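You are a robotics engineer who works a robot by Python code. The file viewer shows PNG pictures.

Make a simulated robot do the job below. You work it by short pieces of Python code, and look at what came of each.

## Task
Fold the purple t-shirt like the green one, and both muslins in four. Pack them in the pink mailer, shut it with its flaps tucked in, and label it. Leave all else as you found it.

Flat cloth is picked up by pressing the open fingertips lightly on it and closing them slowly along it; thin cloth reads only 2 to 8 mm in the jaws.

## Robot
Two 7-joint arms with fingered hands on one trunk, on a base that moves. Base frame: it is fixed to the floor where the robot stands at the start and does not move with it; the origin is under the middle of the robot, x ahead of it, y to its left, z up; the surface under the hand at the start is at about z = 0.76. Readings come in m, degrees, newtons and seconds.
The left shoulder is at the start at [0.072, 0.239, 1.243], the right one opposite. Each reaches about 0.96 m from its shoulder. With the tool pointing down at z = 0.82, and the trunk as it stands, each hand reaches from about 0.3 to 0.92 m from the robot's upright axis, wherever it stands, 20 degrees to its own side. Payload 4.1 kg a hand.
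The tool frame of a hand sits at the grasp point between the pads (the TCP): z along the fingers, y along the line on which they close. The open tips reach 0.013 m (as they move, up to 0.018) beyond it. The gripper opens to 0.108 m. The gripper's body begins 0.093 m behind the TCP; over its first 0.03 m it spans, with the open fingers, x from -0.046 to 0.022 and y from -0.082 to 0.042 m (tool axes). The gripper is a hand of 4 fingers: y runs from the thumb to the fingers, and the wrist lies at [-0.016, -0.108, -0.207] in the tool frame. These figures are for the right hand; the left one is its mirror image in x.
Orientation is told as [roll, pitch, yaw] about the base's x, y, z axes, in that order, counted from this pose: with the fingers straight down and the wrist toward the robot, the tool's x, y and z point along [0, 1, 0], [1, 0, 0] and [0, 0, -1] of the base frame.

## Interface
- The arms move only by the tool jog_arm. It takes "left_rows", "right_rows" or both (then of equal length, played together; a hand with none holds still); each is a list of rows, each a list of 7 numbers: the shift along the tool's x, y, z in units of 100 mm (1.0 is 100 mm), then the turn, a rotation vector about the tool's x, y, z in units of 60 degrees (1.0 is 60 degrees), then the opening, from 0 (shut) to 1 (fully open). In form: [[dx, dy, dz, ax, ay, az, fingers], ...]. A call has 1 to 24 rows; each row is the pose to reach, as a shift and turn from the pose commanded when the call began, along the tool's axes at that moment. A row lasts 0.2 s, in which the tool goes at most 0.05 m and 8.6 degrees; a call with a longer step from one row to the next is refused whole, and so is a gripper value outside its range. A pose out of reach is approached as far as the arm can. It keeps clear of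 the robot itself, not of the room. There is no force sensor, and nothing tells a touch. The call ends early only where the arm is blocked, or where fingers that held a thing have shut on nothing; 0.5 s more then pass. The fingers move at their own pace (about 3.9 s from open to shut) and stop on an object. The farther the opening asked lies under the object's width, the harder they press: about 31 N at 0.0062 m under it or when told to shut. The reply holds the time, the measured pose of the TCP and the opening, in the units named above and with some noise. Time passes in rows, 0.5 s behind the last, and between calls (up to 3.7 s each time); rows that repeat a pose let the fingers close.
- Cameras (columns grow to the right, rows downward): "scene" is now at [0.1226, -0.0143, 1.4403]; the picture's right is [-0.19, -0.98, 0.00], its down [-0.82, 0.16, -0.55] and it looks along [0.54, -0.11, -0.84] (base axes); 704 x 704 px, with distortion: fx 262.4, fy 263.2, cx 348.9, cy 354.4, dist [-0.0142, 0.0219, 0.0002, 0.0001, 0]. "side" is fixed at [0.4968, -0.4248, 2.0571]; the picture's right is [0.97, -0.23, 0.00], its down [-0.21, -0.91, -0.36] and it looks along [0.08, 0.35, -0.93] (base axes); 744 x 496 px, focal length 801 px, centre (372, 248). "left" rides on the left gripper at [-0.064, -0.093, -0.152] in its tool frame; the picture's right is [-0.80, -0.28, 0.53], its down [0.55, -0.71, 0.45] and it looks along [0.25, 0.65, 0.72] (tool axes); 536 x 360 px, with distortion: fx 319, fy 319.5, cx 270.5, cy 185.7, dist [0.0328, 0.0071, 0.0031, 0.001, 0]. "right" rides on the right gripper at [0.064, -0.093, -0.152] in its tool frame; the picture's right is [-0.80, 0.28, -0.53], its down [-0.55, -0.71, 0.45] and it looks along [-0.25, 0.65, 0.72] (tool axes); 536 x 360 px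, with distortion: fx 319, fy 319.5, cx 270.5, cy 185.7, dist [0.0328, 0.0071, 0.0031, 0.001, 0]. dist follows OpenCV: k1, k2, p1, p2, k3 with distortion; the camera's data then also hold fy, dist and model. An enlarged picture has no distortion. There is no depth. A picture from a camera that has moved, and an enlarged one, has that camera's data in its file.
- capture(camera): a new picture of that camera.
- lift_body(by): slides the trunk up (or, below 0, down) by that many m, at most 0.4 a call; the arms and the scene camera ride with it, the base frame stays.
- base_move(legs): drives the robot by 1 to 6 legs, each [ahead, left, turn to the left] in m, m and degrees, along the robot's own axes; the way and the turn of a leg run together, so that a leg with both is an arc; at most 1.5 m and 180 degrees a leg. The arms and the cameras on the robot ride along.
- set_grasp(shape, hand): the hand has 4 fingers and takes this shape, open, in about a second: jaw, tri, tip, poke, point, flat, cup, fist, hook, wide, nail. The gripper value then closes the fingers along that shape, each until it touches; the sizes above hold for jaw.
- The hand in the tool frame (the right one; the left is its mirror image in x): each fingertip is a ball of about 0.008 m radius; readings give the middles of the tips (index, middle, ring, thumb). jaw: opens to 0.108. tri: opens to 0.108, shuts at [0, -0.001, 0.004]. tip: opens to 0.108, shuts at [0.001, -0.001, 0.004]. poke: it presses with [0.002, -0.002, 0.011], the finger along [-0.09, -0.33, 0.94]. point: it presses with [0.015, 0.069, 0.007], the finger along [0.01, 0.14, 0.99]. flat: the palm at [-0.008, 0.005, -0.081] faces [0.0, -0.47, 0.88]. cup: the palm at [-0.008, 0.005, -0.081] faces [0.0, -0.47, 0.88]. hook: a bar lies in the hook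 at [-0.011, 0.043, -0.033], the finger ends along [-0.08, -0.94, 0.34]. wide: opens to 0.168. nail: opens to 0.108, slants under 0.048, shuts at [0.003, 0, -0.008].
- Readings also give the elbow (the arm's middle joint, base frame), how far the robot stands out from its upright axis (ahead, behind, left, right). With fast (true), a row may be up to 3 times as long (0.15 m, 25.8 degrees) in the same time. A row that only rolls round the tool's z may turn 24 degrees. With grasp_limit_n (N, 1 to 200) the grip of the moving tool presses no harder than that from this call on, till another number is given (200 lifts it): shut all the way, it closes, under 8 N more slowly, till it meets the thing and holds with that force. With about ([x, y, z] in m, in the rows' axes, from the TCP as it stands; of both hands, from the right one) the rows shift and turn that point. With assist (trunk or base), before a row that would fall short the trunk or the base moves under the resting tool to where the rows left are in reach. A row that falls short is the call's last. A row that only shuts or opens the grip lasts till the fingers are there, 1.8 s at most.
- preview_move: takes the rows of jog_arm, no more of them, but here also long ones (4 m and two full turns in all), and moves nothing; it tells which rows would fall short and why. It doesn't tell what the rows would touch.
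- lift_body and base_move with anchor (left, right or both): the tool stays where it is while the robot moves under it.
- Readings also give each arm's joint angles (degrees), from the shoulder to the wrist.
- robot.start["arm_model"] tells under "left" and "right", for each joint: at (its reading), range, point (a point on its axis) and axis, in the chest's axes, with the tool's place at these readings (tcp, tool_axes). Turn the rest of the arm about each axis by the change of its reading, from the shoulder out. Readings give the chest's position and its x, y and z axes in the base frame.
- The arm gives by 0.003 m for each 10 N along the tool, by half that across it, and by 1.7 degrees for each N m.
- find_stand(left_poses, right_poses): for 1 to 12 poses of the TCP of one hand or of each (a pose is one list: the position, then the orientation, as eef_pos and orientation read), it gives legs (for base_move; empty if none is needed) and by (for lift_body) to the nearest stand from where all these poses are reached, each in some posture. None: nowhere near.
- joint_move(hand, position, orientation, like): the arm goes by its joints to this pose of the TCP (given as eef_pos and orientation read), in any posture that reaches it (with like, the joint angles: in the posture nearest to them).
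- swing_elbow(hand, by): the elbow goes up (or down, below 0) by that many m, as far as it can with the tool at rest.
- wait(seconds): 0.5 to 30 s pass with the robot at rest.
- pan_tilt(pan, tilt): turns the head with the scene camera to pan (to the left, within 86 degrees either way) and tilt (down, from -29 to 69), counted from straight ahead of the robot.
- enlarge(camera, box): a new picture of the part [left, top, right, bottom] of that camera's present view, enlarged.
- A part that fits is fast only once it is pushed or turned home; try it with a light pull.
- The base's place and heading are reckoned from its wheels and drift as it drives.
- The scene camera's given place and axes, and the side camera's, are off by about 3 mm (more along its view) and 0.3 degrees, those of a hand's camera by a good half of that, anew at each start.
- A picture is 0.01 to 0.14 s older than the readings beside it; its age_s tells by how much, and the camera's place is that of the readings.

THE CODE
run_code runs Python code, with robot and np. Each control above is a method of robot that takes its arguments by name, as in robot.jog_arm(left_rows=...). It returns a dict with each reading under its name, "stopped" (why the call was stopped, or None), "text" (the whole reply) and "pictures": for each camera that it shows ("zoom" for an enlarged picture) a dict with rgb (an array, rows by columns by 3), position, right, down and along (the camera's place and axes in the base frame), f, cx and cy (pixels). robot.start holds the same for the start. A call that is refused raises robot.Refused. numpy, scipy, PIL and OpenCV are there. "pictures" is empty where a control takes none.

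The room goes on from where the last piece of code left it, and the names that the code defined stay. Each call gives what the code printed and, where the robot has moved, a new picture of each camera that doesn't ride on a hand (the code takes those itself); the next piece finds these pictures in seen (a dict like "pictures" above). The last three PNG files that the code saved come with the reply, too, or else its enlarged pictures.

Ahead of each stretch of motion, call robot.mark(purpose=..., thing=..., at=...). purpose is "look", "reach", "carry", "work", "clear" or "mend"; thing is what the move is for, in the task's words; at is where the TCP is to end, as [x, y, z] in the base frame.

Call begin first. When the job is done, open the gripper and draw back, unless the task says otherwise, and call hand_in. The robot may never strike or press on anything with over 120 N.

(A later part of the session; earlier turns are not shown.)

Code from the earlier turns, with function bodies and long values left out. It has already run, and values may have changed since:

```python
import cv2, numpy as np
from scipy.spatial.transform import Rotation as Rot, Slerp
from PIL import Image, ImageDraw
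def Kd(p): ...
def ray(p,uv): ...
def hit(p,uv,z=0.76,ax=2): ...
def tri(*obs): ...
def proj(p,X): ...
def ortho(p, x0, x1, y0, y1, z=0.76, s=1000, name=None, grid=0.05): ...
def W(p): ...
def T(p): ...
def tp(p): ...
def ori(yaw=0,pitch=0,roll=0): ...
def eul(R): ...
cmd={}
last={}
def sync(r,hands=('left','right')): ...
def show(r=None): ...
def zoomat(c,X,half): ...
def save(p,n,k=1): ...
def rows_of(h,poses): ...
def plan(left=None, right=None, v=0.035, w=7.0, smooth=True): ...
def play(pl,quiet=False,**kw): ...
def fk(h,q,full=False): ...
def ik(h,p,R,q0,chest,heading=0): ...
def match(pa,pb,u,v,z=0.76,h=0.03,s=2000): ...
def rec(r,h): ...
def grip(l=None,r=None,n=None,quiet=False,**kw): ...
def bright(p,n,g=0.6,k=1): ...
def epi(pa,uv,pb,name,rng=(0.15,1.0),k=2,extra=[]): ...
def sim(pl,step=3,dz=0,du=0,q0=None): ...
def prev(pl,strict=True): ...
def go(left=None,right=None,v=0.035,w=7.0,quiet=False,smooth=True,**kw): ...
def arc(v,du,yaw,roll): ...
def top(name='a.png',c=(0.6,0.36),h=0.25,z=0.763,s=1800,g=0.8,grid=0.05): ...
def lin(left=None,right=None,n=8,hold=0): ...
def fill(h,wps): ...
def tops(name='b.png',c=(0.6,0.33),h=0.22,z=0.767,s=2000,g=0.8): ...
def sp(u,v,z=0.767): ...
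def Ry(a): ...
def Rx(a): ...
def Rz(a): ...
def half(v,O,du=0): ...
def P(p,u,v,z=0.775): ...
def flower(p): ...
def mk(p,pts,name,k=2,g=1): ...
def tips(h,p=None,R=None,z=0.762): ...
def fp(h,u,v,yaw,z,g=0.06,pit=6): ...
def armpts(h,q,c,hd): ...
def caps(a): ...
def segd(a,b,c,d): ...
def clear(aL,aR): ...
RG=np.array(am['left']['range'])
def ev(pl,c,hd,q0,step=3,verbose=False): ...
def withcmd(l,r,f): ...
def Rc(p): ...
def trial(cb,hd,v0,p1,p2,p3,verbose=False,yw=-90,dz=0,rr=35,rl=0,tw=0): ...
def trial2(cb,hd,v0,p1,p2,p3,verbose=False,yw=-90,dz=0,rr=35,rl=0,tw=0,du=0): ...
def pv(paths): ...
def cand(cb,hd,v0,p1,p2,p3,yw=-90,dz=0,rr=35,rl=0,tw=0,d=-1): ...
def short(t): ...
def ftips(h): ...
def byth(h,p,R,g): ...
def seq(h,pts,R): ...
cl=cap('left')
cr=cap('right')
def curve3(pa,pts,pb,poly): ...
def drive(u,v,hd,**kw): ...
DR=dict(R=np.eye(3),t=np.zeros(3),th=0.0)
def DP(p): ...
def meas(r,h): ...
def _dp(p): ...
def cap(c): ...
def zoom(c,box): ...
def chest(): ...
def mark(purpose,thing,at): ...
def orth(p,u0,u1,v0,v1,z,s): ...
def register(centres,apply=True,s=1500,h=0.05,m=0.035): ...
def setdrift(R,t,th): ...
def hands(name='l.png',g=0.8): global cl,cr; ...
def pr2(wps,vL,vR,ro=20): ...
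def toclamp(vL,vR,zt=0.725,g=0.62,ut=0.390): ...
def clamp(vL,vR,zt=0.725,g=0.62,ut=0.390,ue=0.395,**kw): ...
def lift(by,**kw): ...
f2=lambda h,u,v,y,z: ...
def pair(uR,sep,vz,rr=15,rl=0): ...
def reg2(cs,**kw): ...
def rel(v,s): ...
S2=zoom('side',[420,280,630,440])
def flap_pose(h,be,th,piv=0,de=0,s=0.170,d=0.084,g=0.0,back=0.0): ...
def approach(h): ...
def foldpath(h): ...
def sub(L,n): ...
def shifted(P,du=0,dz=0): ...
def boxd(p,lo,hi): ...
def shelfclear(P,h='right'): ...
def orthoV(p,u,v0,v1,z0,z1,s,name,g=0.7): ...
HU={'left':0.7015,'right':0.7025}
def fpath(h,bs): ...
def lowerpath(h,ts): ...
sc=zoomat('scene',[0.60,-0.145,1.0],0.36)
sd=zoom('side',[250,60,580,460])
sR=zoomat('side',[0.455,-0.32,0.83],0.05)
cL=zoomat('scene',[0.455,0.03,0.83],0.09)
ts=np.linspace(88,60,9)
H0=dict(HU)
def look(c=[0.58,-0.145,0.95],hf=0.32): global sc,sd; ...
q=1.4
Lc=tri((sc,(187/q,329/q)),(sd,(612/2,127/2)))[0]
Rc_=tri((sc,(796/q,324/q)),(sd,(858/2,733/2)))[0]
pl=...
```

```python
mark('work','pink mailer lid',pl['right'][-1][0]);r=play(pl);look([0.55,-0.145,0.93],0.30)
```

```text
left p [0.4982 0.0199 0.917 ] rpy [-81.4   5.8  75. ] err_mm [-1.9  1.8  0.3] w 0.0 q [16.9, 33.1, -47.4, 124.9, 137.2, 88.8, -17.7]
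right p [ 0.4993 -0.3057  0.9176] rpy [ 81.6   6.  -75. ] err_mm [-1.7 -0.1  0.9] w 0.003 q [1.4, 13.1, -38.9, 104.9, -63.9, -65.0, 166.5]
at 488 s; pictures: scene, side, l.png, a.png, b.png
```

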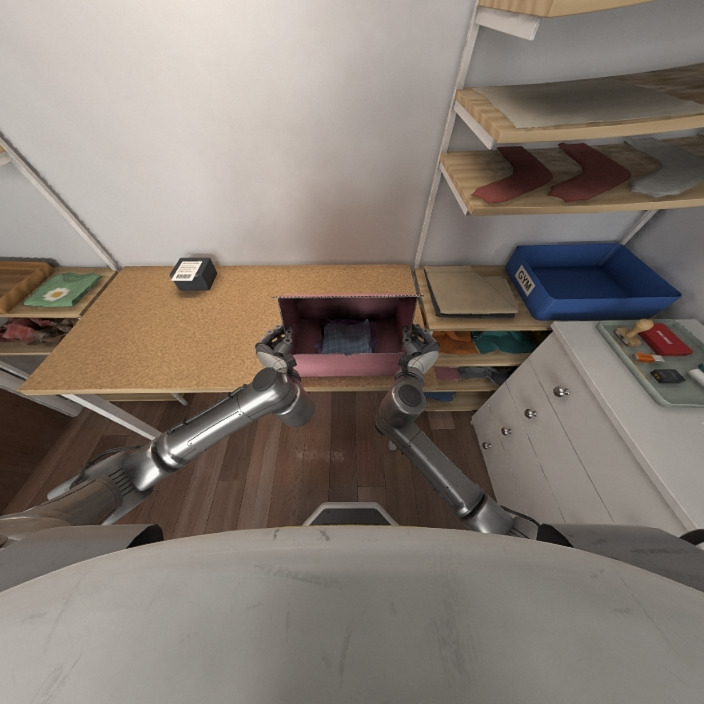

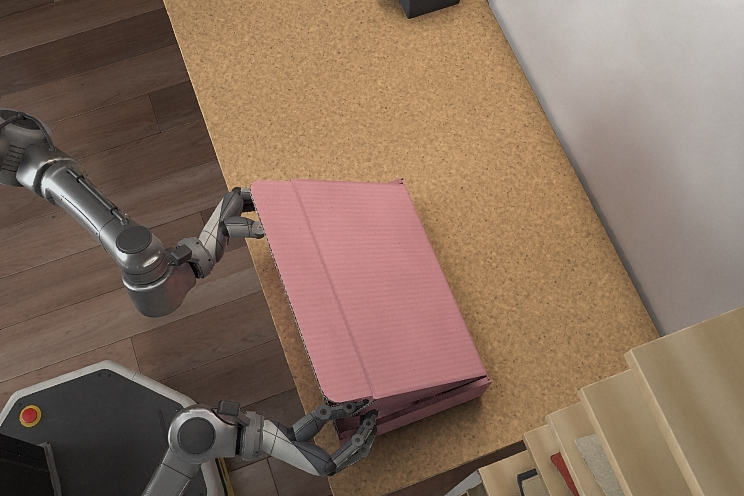

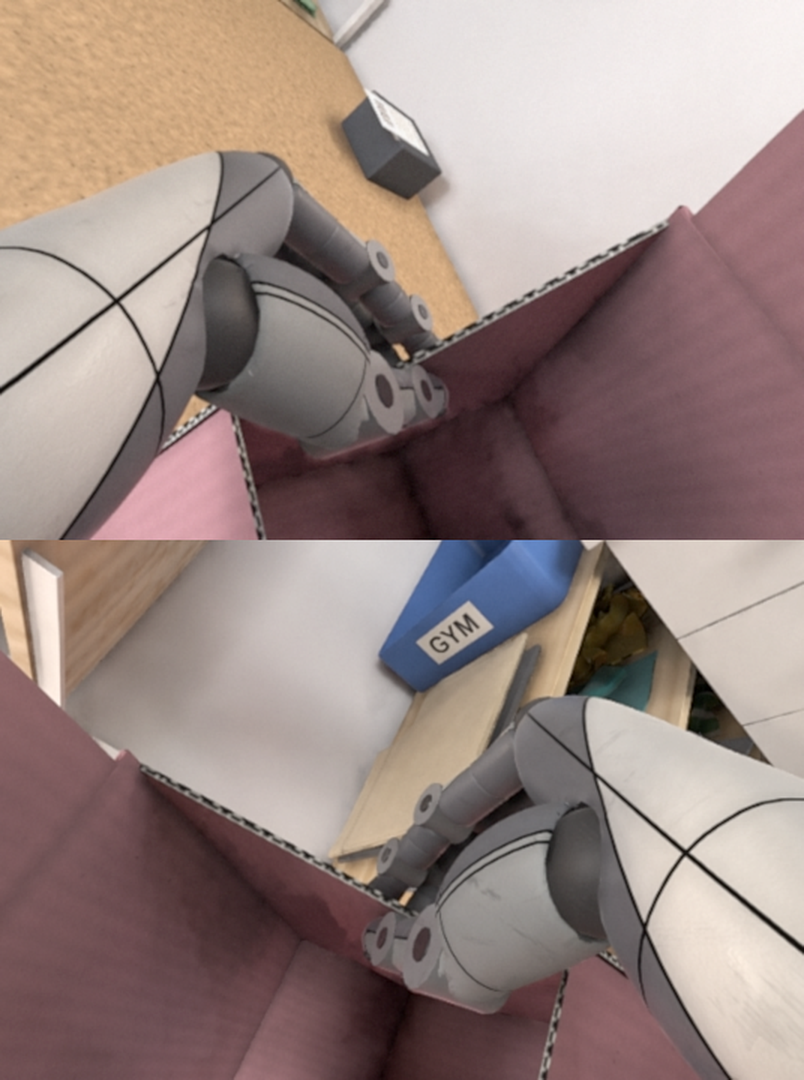

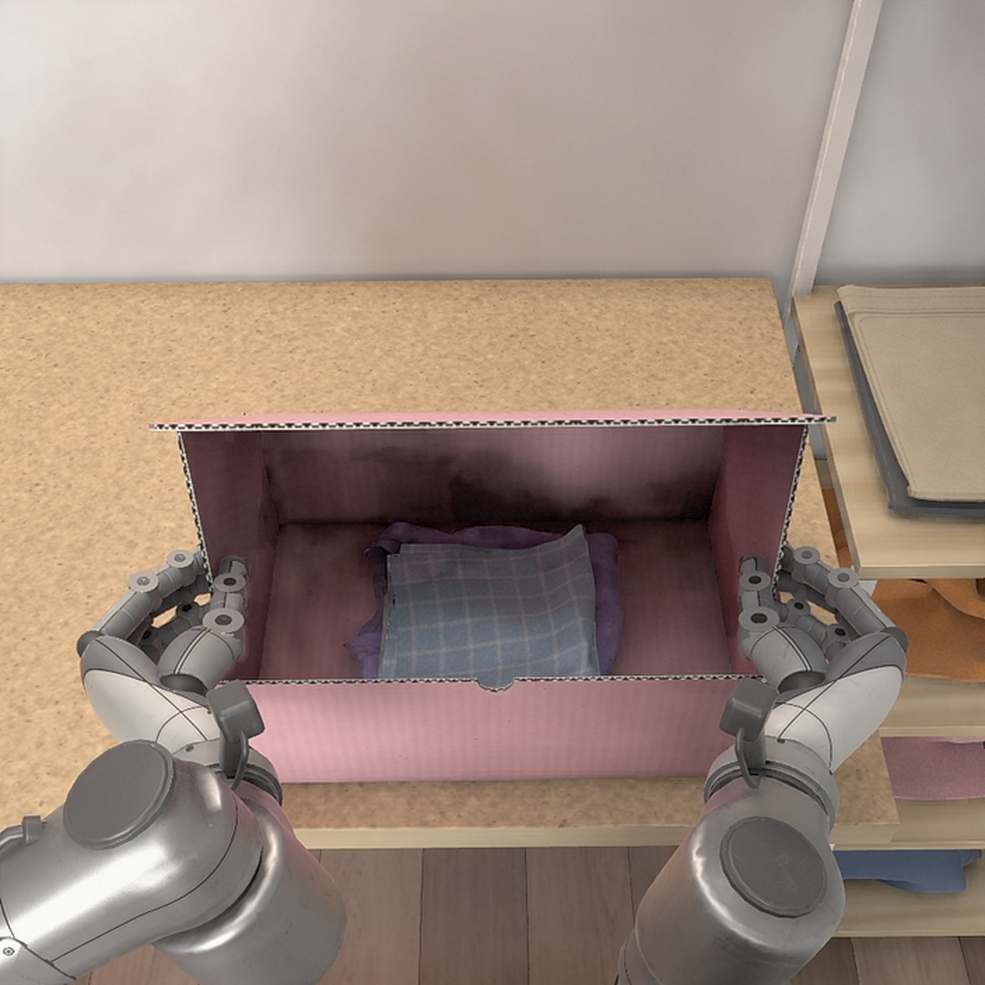

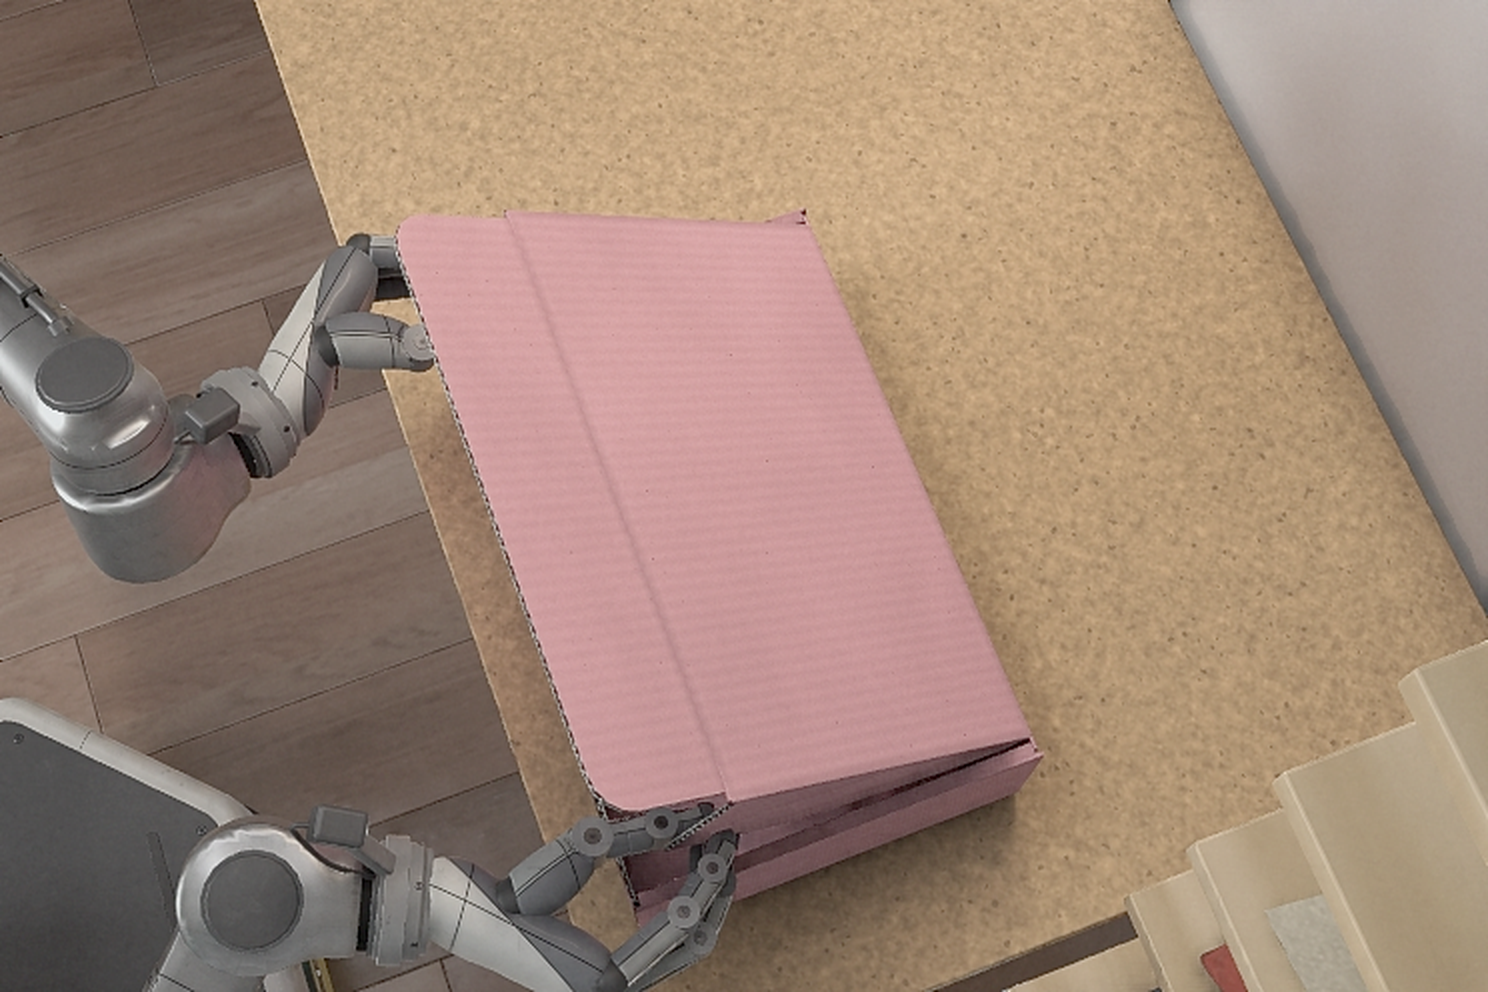

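```python
import inspect
show()
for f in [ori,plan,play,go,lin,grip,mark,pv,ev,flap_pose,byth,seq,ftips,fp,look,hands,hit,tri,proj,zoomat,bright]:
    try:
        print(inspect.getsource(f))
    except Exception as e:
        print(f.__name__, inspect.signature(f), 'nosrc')
```

```text
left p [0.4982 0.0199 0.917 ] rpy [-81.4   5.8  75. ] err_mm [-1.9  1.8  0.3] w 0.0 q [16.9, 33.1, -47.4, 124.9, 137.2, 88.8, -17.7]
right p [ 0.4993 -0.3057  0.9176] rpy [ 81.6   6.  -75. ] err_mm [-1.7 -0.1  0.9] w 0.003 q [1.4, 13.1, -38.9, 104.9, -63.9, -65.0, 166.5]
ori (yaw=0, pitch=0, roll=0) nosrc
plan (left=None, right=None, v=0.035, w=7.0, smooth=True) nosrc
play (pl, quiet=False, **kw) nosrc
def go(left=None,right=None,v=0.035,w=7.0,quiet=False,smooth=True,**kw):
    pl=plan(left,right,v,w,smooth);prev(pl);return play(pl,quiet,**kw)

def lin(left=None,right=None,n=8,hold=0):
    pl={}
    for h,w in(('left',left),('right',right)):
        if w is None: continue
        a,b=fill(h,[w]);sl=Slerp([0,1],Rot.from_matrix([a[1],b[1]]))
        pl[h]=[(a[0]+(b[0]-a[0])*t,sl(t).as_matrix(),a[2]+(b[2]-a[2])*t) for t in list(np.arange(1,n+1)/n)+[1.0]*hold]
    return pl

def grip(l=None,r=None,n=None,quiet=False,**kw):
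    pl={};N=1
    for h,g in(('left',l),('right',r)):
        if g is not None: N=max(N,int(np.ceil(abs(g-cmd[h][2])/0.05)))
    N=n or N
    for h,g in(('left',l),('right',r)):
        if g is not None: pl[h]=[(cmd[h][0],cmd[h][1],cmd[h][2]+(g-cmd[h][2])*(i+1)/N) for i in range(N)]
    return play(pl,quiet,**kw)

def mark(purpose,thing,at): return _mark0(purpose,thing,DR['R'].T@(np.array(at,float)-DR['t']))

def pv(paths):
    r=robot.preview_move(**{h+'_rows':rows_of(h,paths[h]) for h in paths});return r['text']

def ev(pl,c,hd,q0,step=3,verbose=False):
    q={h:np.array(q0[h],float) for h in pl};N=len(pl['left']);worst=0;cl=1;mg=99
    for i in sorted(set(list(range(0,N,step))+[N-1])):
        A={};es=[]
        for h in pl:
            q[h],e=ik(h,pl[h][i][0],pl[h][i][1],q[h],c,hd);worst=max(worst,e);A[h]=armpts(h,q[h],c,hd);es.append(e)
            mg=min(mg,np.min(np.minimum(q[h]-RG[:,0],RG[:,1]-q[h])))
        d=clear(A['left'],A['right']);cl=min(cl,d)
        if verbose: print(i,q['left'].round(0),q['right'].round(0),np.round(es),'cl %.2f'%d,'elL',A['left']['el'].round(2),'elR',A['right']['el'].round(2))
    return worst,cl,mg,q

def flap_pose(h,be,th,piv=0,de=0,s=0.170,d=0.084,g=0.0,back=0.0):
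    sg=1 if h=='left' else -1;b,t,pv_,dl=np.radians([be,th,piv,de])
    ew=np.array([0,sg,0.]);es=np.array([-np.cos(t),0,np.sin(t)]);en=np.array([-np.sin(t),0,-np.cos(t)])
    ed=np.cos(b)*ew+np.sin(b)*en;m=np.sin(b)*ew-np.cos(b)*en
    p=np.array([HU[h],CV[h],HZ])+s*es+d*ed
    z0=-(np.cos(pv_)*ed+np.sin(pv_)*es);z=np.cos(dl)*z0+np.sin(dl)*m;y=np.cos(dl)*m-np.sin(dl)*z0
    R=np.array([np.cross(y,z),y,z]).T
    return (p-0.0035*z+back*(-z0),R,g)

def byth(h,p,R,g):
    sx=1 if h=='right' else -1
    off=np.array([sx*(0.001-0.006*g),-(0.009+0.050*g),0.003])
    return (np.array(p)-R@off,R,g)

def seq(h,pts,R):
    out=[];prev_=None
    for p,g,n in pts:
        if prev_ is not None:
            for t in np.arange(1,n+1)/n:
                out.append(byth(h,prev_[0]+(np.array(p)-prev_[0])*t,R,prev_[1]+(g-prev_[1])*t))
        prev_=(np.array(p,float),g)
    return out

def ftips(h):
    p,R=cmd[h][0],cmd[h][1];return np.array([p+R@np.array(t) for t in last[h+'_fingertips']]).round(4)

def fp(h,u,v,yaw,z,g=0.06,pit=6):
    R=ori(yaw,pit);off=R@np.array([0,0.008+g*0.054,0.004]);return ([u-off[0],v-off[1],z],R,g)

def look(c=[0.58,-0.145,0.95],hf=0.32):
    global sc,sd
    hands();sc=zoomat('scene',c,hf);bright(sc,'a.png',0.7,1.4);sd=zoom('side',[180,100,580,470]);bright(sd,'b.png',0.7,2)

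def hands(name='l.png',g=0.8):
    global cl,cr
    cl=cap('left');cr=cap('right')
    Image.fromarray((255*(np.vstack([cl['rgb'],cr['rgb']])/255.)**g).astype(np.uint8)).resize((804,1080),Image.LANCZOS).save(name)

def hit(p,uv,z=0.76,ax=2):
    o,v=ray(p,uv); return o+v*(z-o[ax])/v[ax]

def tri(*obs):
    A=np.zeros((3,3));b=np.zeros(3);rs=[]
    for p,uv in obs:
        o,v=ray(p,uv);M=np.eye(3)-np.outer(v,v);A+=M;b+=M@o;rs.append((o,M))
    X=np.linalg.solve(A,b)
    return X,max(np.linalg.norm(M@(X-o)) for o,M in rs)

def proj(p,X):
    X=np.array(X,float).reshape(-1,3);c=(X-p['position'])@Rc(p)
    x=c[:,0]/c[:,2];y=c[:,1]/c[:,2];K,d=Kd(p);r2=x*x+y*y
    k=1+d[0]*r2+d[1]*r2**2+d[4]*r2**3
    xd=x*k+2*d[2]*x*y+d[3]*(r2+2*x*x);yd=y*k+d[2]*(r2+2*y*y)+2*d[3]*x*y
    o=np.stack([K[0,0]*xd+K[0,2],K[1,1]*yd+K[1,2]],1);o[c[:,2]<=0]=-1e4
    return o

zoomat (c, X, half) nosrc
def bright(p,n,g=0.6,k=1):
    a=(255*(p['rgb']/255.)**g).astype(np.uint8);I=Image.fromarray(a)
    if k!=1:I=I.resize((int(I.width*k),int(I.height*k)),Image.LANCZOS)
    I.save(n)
at 488 s; pictures: none, as the robot has not moved
```

```python
look()
print({k:(type(v).__name__) for k,v in last.items()})
print(last['left_fingertips'], last['right_fingertips'])
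print(chest(), DR)
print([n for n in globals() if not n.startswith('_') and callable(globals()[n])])
```

```text
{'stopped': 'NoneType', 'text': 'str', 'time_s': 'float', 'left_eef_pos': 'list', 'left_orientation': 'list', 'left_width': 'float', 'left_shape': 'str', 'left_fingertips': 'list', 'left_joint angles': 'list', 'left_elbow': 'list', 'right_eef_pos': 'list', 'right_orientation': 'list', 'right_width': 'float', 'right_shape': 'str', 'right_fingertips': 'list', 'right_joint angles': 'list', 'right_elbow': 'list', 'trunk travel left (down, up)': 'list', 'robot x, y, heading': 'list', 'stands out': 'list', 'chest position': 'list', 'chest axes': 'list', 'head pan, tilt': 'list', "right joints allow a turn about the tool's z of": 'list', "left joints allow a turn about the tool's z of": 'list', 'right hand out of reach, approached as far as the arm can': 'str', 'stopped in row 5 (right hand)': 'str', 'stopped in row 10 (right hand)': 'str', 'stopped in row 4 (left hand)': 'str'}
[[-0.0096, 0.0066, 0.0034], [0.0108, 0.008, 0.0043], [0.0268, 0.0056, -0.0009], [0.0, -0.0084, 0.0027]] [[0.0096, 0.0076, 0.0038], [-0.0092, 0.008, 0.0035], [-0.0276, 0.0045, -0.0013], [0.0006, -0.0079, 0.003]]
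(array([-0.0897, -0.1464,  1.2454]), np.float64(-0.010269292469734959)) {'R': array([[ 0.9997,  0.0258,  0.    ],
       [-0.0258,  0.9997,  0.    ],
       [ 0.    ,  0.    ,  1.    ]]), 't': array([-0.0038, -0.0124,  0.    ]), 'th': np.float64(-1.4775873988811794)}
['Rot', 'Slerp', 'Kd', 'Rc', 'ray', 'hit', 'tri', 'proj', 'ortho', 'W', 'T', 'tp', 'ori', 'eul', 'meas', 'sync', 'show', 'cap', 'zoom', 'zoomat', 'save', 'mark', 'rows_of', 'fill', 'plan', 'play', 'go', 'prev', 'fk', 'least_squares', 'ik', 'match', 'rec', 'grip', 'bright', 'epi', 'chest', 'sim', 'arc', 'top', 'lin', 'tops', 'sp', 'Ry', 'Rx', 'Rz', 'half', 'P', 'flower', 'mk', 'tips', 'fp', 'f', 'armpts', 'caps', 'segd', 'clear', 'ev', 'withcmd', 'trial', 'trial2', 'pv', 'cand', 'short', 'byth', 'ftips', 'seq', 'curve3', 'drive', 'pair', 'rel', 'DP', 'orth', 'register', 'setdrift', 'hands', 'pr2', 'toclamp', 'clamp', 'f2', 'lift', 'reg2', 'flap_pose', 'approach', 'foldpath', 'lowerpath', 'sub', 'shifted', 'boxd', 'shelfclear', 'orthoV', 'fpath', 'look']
at 488 s; pictures: l.png, a.png, b.png
```

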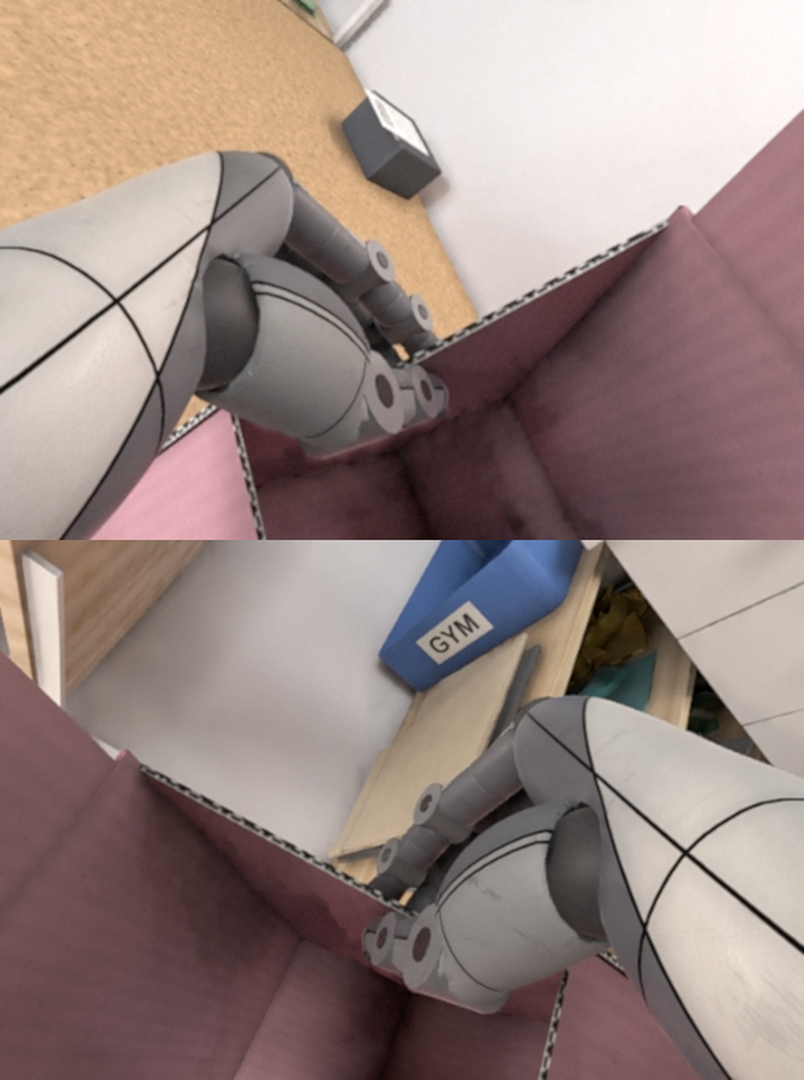

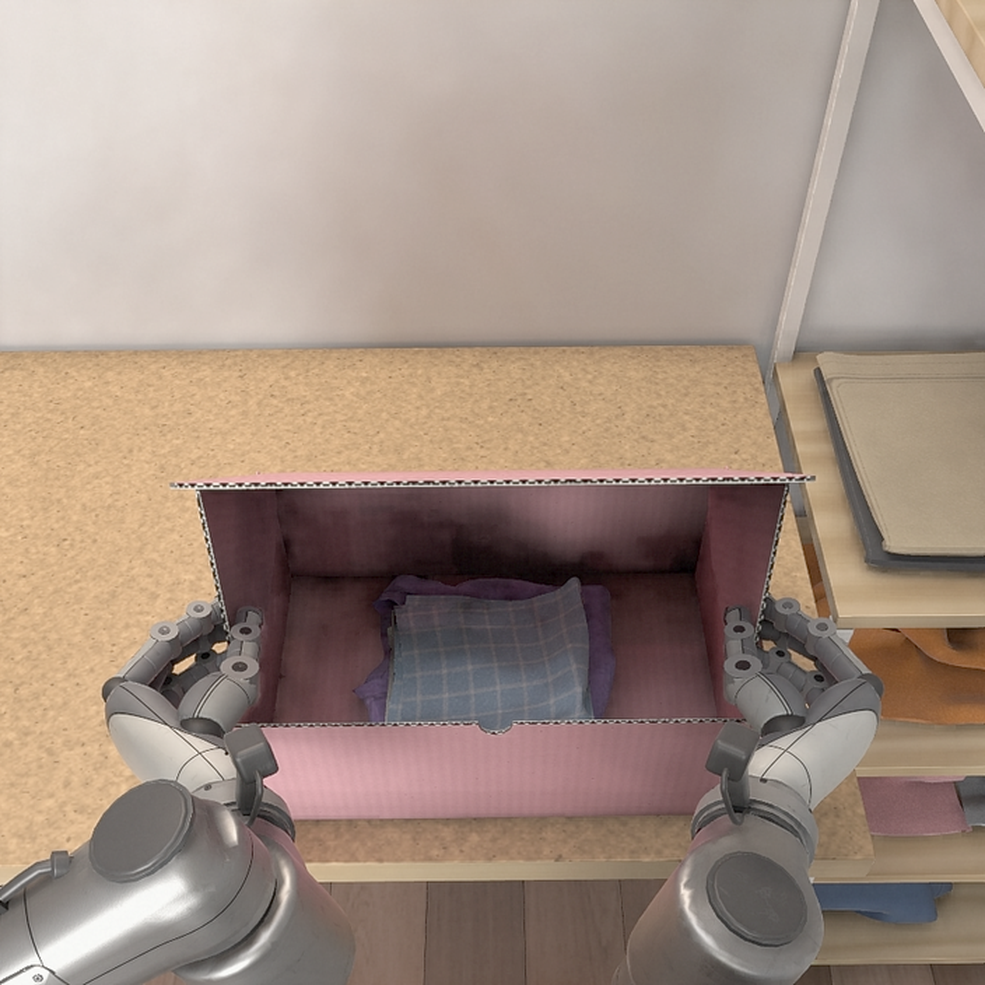

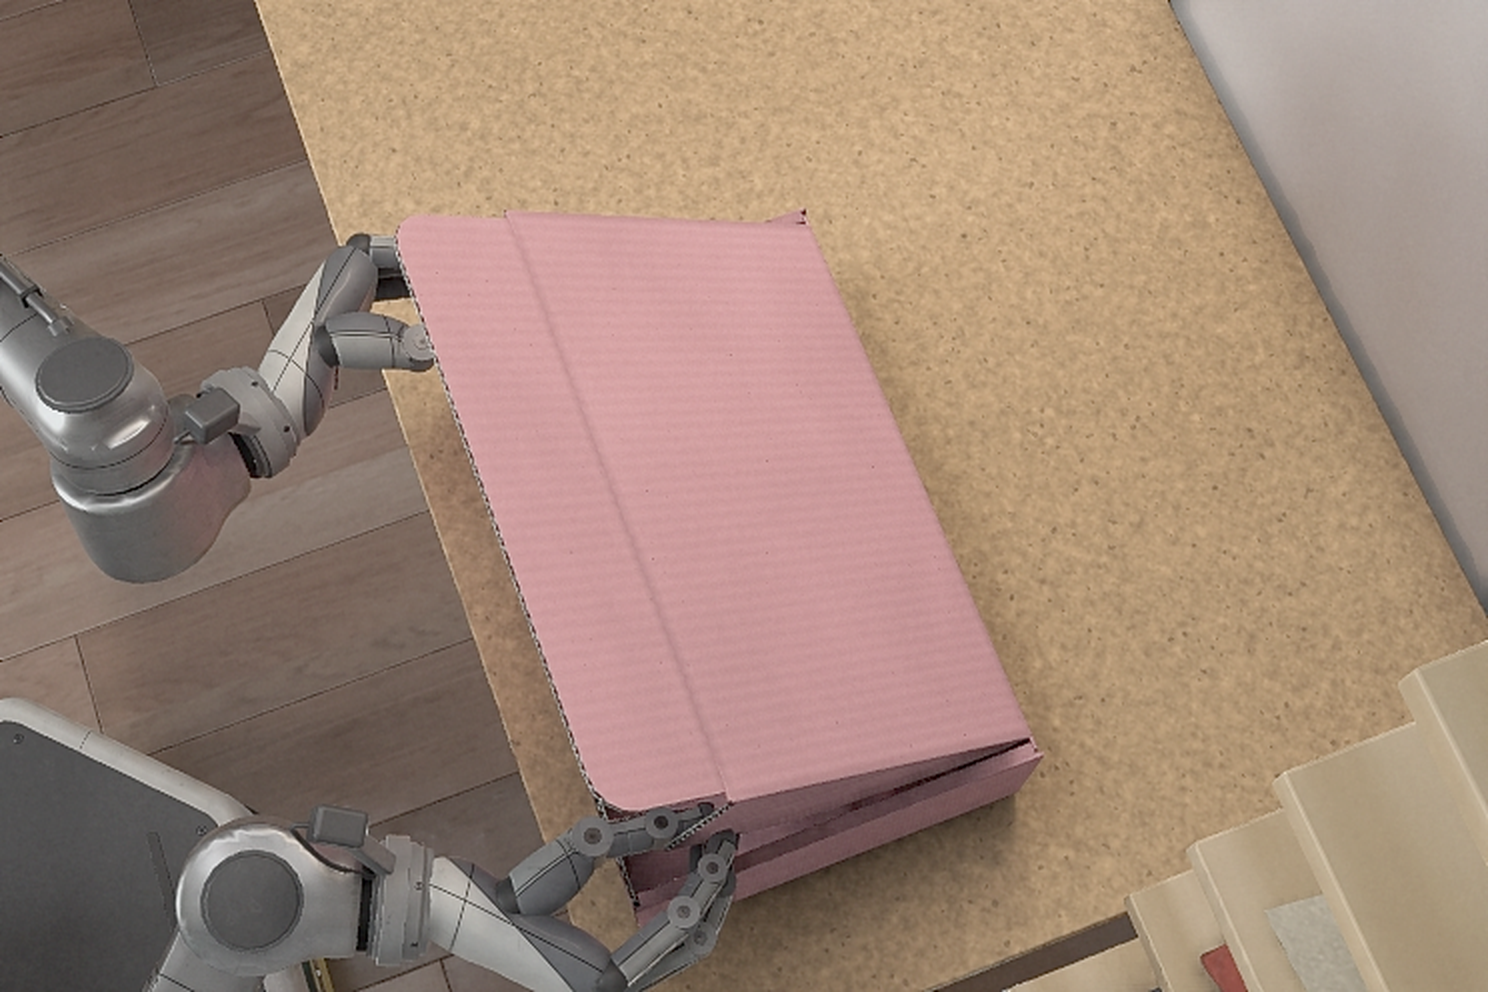

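```python
HH=np.array([0.6855,0.8765]);LL=0.236;FL=0.081
def lidg(th,ga):
    t,g_=np.radians([th,ga]);es=np.array([-np.cos(t),np.sin(t)]);eo=np.array([np.sin(t),np.cos(t)])
    ef=np.array([-np.cos(t-g_),np.sin(t-g_)]);fo=np.array([np.sin(t-g_),np.cos(t-g_)])
    return HH+LL*es,es,eo,ef,fo
def straddle(h,v,th,ga,a=0.055,b=0.055,rt=0.0095,rf=0.0095,pit=None,g=None):
    # thumb ball on the flap b from crease, finger balls on the lid a behind it
    C,es,eo,ef,fo=lidg(th,ga);Tp=C+b*ef+rt*fo;Fp=C-a*es+rf*eo;d=Fp-Tp
    if pit is None: pit=-np.degrees(np.arctan2(d[1],d[0]))-0.8
    if g is None: g=(np.linalg.norm(d)-0.017)/0.105
    return byth(h,[Tp[0],v,Tp[1]],ori(0,pit),g)
def handpts(h,p,R,g):
    sx=1 if h=='right' else -1;y=0.008+0.054*g
    P_=[[0.009,y,0.004],[-0.01,y,0.004],[-0.028,y,0],[-0.003,-y,0.002]]
    for x in(0.009,-0.028):P_+=[[x,y*0.6+0.026,-0.025],[x,y*0.3+0.04,-0.05],[x,0.035,-0.09]]
    P_+=[[-0.003,-y*0.7-0.016,-0.03],[-0.003,-y*0.3-0.035,-0.06],[0,-0.06,-0.1],[0.064,-0.093,-0.152],[0.08,-0.1,-0.14],[-0.016,-0.108,-0.207]]
    return p+(np.array(P_)*[sx,1,1])@R.T
def lidd(h,path,th,ga=0):
    C,es,eo,ef,fo=lidg(th,ga);o=[]
    for p,R,g in path:
        X=handpts(h,p,R,g);dv=np.maximum(0,np.maximum(X[:,1]-0.025,-0.312-X[:,1]));uz=X[:,[0,2]];ds=[]
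        for A,e,L in((HH,es,LL),(C,ef,FL)):
            s=np.clip((uz-A)@e,0,L);ds.append(np.hypot(np.linalg.norm(uz-A-s[:,None]*e,axis=1),dv))
        o.append(np.min(ds))
    return np.round(np.array(o)*1000)
for ga in(0,30,60,90,108):
    s=straddle('left',-0.10,39,ga);print(ga,s[0].round(3),np.round(eul(s[1]),1),round(s[2],2))
def way(h,vv):
    sg=1 if h=='left' else -1
    p0,R0,_=cmd[h];z0=R0[:,2];R1=ori(0,15);sl=Slerp([0,1],Rot.from_matrix([R0,R1]))
    s0=straddle(h,vv,39,0,rt=0.022,pit=15,g=0.75)
    return [(p0-0.065*z0,R0,0.16),(np.array([0.37,p0[1]-sg*0.005,1.0]),sl(0.2).as_matrix(),0.3),(np.array([0.385,p0[1]-sg*0.03,1.12]),sl(0.5).as_matrix(),0.5),(np.array([0.47,vv+sg*0.02,1.135]),sl(0.85).as_matrix(),0.7),s0]
for h,vv in(('left',-0.10),('right',-0.19)):
    pl=plan(**{h:way(h,vv)},v=0.03,w=7.5);print(h,len(pl[h]),lidd(h,pl[h],39))
    fold=[straddle(h,vv,39,ga,pit=15-30*ga/108,g=0.75-0.15*ga/108) for ga in(36,72,108)]+[straddle(h,vv,20,107)]
    print(short(pv({h:pl[h][1::2]+fold})))
```

```text
0 [ 0.509 -0.104  1.036] [ 0.  38.2  0. ] 0.89
30 [ 0.5   -0.104  1.025] [ 0.  23.2  0. ] 0.9
60 [ 0.498 -0.104  1.01 ] [0.  8.2 0. ] 0.84
90 [ 0.504 -0.103  0.996] [ 0.  -6.8  0. ] 0.71
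108 [ 0.51  -0.103  0.991] [  0.  -15.8   0. ] 0.6
left 21 [ 80.  91. 103. 103.  97.  89.  76.  56.  38.  33.  38.  40.  36.  40.
  52.  63.  59.  44.  28.  24.  22.]
left hand would fall short: row 3, 4, 5, 6, 7, 8, 9, 10, 11, 12, 13, 14 (row 3: the arm would meet the robot's body; short by 0.022 m and 5.0 degrees; another posture of 
right 21 [ 79.  90. 103. 103.  96.  90.  77.  56.  38.  33.  38.  40.  36.  40.
  52.  63.  59.  44.  28.  24.  22.]
right hand would fall short: row 4, 5, 6, 7, 8, 9, 10, 11, 12 (row 4: joint 4 at its end (1 is at the shoulder); short by 0.016 m and 4.0 degrees; another posture of the
at 488 s; pictures: scene, side
```

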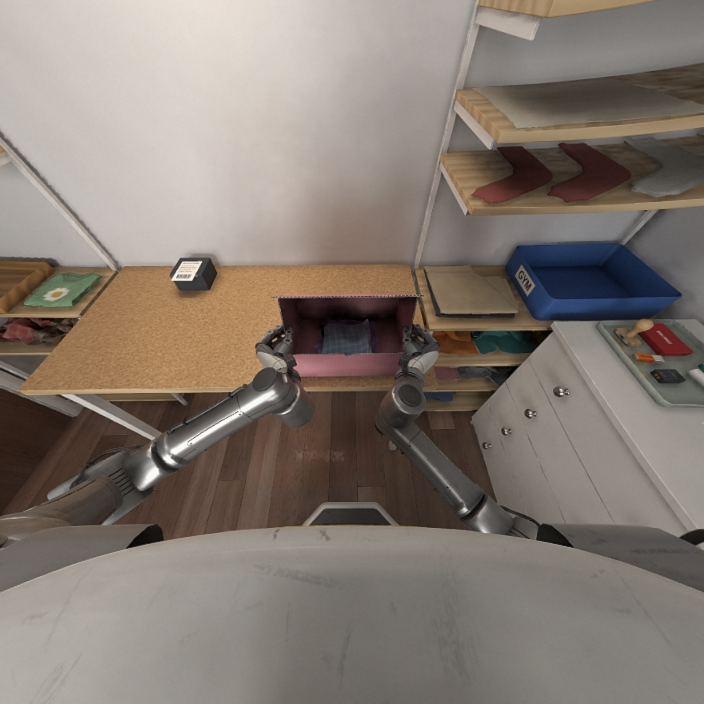

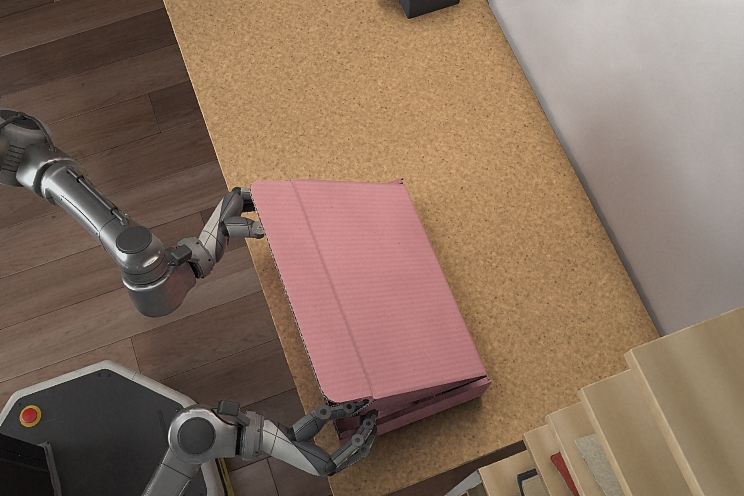

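```python
print(RG)
def way2(h,vv,pit=15,yaw=0,out=0.10):
    sg=1 if h=='left' else -1
    p0,R0,_=cmd[h];z0=R0[:,2];R1=ori(yaw,pit);sl=Slerp([0,1],Rot.from_matrix([R0,R1]))
    s0=straddle(h,vv,39,0,rt=0.022,pit=pit,g=0.75)
    return [(p0-0.045*z0,R0,0.16),(np.array([0.435,p0[1]+sg*out*0.6,0.96]),sl(0.2).as_matrix(),0.25),(np.array([0.47,p0[1]+sg*out,1.06]),sl(0.55).as_matrix(),0.45),(np.array([0.50,p0[1]+sg*0.01,1.12]),sl(0.9).as_matrix(),0.7),(s0[0]+[0,sg*0.02,0.02],R1,0.75),s0]
c,hd=chest()
for h,vv in(('left',-0.10),('right',-0.19)):
  for pit in(15,0):
    pl=plan(**{h:way2(h,vv,pit)},v=0.03,w=7.5);print(h,len(pl[h]),lidd(h,pl[h],39))
    fold=[straddle(h,vv,39,ga,pit=pit-(pit+15)*ga/108,g=0.75-0.15*ga/108) for ga in(36,72,108)]+[straddle(h,vv,20,107)]
    print(pv({h:pl[h][1::2]+fold})[:700])
    q=np.array(last[h+'_joint angles'],float)
    if pit==15:
      for p,R,g in pl[h][1::2]+fold:
        q,e=ik(h,p,R,q,c,hd);print('   ',p.round(3),q.round(0),round(e,1))
```

```text
[[ -66.  170.]
 [ -23.  147.]
 [-147.  147.]
 [   2.  144.]
 [-164.  164.]
 [-115.  115.]
 [-172.  172.]]
left 23 [80. 89. 96. 97. 99. 98. 92. 84. 78. 75. 75. 68. 54. 42. 37. 40. 48. 47.
 43. 40. 36. 28. 22.]
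left hand would fall short: row 3, 4, 5, 6, 7, 8, 9, 10, 11, 12, 13, 14, 15 (row 3: joint 4, 5 at its end (1 is at the shoulder); short by 0.006 m and 2.0 degrees; another posture of the arm reaches the last pose; with assist the robot looks for a place from which the rows are in reach)
left fingertips at the last pose, as now bent (base frame): [[0.503, -0.024, 0.928], [0.501, -0.005, 0.929], [0.493, 0.011, 0.931], [0.489, -0.018, 0.921]]
    [0.472 0.027 0.922] [ 14.  35. -48. 129. 137.  90. -18.] 0.0
    [0.447 0.053 0.941] [ 15.  46. -46. 138. 148.  89. -25.] 0.0
    [0.439 0.079 0.966] [ 15.  57. -40. 143. 163.  83. -33.] 8.1
    [0.449 0.094 1.001] [  95.   66. -134.  143.  163.   84.   19.] 37.7
    [0.462 0.109 1.036] [ 112.   71. -146.  141.  163.   63.   15.] 48.5
    [0.473 0.107 1.066] [ 119.   76. -146.  135.  163.   42.    6.] 70.3
    [0.484 0.076 1.088] [ 126.   69. -146.  124.  163.   14.    9.] 88.3
    [0.495 0.044 1.109] [ 123.   70. -129.  132.   62.  -44.  111.] 0.0
    [0.505 0.001 1.112] [ 125.   60. -126.  126.   77.  -45.   99.] 0.0
    [ 0.514 -0.053  1.096] [ 123.   50. -122.  119.   84.  -46.   95.] 0.0
    [ 0.519 -0.096  1.075] [ 121.   42. -120.  114.   87.  -47.   94.] 0.0
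    [ 0.492 -0.103  1.037] [ 115.   44. -119.  125.   58.  -55.  118.] 0.0
    [ 0.492 -0.103  1.01 ] [ 108.   42. -121.  129.   39.  -64.  130.] 0.0
    [ 0.51  -0.103  0.99 ] [ 103.   40. -123.  127.   25.  -73.  136.] 0.0
    [ 0.482 -0.103  0.927] [  90.   28. -132.  124.    3. -100.  149.] 0.0
left 22 [80. 89. 96. 97. 99. 96. 90. 82. 76. 75. 71. 59. 44. 33. 31. 37. 39. 38.
 38. 34. 27. 22.]
left hand would fall short: row 4, 5, 6, 7, 8, 9, 10, 11, 12, 13, 14, 15 (row 4: joint 4, 5 at its end (1 is at the shoulder); short by 0.041 m and 14.0 degrees; another posture of the arm reaches the last pose; with assist the robot looks for a place from which the rows are in reach)
left fingertips at the last pose, as now bent (base frame): [[0.503, -0.024, 0.928], [0.501, -0.005, 0.929], [0.493, 0.011, 0.931], [0.489, -0.018, 0.921]]
right 23 [79. 89. 96. 97. 99. 98. 93. 84. 78. 76. 75. 69. 55. 43. 37. 40. 47. 47.
 43. 40. 36. 28. 22.]
every row is in reach
right fingertips at the last pose, as now bent (base frame): [[0.513, -0.09, 0.928], [0.516, -0.108, 0.93], [0.514, -0.127, 0.931], [0.501, -0.1, 0.921]]
    [ 0.473 -0.315  0.922] [ -2.  15. -39. 109. -64. -65. 166.] 0.0
    [ 0.447 -0.34   0.941] [ -4.  24. -40. 121. -53. -66. 152.] 0.0
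    [ 0.439 -0.367  0.966] [ -1.  37. -40. 132. -35. -71. 138.] 0.0
    [ 0.449 -0.382  1.   ] [  7.  49. -38. 140. -14. -76. 128.] 0.0
    [ 0.461 -0.396  1.035] [ 12.  47. -24. 143.   9. -83. 105.] 0.0
    [ 0.473 -0.395  1.066] [ 23.  54. -22. 142.  30. -89.  97.] 0.0
    [ 0.484 -0.364  1.087] [ 37.  54. -26. 138.  44. -98.  90.] 0.0
    [ 0.494 -0.333  1.109] [  50.   51.  -31.  131.   55. -105.   82.] 0.0
    [ 0.504 -0.291  1.113] [  59.   45.  -36.  124.   59. -110.   77.] 0.0
    [ 0.514 -0.237  1.097] [  64.   38.  -43.  117.   58. -111.   76.] 0.0
    [ 0.519 -0.194  1.075] [  66.   32.  -47.  112.   56. -110.   76.] 0.0
    [ 0.492 -0.187  1.037] [  60.   33.  -54.  123.   42. -108.   81.] 0.0
    [ 0.492 -0.187  1.01 ] [  56.   34.  -62.  126.   26. -104.   84.] 0.0
    [ 0.51  -0.187  0.99 ] [ 54.  35. -68. 124.  11. -98.  86.] 0.0
    [ 0.482 -0.187  0.927] [ 45.  34. -84. 119. -24. -93.  96.] 0.0
right 22 [79. 89. 96. 97. 99. 97. 91. 82. 77. 76. 72. 60. 45. 34. 31. 36. 39. 38.
 38. 34. 27. 22.]
every row is in reach
right fingertips at the last pose, as now bent (base frame): [[0.513, -0.09, 0.928], [0.516, -0.108, 0.93], [0.514, -0.127, 0.931], [0.501, -0.1, 0.921]]
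at 488 s; pictures: scene, side
```

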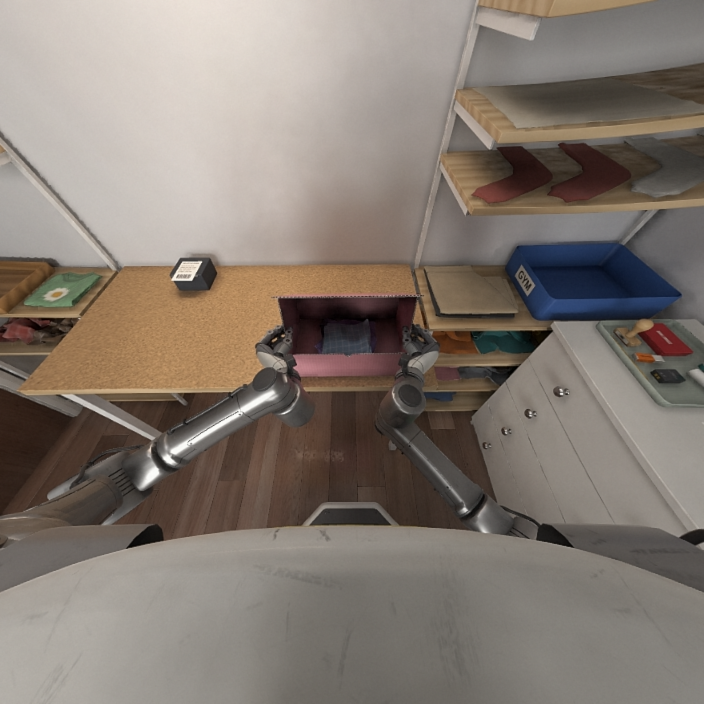

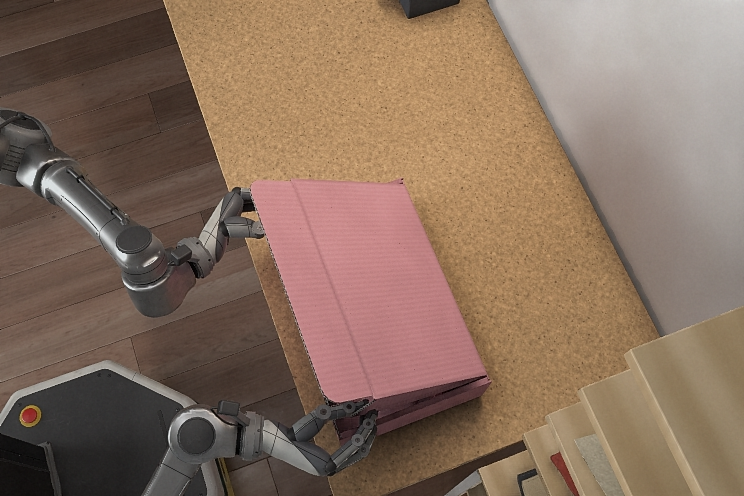

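```python
for a,b in(((741,665),(591,836)),((739,629),(660,822))):
    X,e=tri((sc,np.array(a)/1.4),(sd,np.array(b)/2));print(X.round(3),round(e,4))
for ga in(60,70,80,90,100,108,112):
    C,es,eo,ef,fo=lidg(39,ga);print(ga,(C+FL*ef).round(3))
pl=plan(right=way2('right',-0.17,8),v=0.03,w=7.5);print(len(pl['right']),lidd('right',pl['right'],39))
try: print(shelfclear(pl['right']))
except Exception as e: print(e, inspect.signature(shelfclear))
fold=[straddle('right',-0.17,39,ga,pit=8-23*ga/108,g=0.75-0.15*ga/108) for ga in(36,72,108)]
P2={'right':pl['right']+fold};P2['left']=[tuple(cmd['left'])]*len(P2['right'])
print(ev(P2,c,hd,{h:last[h+'_joint angles'] for h in P2},step=3,verbose=True)[:3])
```

```text
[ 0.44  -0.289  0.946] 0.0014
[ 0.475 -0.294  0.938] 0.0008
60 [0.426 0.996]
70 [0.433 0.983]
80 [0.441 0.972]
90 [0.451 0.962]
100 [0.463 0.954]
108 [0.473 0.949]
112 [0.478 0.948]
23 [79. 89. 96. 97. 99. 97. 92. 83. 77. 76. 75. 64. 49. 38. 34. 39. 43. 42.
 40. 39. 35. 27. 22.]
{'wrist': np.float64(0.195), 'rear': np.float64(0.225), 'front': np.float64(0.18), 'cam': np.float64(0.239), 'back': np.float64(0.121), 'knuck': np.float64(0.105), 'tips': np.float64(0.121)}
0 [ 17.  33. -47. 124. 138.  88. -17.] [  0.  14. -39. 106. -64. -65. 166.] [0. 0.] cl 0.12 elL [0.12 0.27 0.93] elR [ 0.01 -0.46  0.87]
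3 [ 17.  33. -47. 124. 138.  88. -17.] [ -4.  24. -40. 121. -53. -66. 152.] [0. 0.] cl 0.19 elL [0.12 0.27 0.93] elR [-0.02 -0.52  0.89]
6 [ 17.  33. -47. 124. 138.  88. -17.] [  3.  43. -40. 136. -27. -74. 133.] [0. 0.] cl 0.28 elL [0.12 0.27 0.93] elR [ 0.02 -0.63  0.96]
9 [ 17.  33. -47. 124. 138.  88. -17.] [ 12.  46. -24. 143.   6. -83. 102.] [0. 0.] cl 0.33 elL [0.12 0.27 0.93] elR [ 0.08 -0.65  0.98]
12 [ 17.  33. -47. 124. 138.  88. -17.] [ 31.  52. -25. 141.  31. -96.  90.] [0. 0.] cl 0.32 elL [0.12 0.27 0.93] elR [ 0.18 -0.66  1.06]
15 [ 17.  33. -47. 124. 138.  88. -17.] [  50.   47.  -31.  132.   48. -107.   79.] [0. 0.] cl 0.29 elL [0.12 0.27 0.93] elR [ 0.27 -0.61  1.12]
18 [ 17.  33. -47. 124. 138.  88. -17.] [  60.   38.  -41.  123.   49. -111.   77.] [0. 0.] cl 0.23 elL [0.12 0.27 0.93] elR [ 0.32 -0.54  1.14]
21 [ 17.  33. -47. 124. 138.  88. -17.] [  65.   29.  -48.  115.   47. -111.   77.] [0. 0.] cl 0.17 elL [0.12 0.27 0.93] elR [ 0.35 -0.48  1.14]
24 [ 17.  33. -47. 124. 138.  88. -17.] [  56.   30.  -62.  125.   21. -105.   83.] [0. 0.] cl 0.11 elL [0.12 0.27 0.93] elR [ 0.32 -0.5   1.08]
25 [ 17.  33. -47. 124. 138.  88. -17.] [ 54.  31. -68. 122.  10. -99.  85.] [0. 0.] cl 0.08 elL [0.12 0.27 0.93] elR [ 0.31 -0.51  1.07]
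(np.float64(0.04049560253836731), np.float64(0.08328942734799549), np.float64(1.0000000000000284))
at 488 s; pictures: none, as the robot has not moved
```

```python
p0,R0,_=cmd['right']
op=[(p0,R0,0.06),(p0,R0,0.12),(p0-0.004*R0[:,2],R0,0.16)]
wy=way2('right',-0.165,8)
keep=list(cmd['right']);cmd['right']=list(op[-1])
pl=plan(right=wy,v=0.03,w=7.5);cmd['right']=keep
path=op+pl['right'];print(len(path))
mark('clear','right dust flap of the mailer',path[5][0])
play({'right':path[:6]},quiet=True)
mark('reach','front flap of the mailer',path[-1][0])
print(short(pv({'right':path[6:]})))
look()
```

```text
20
every row is in reach
at 491 s; pictures: scene, side, l.png, a.png, b.png
```

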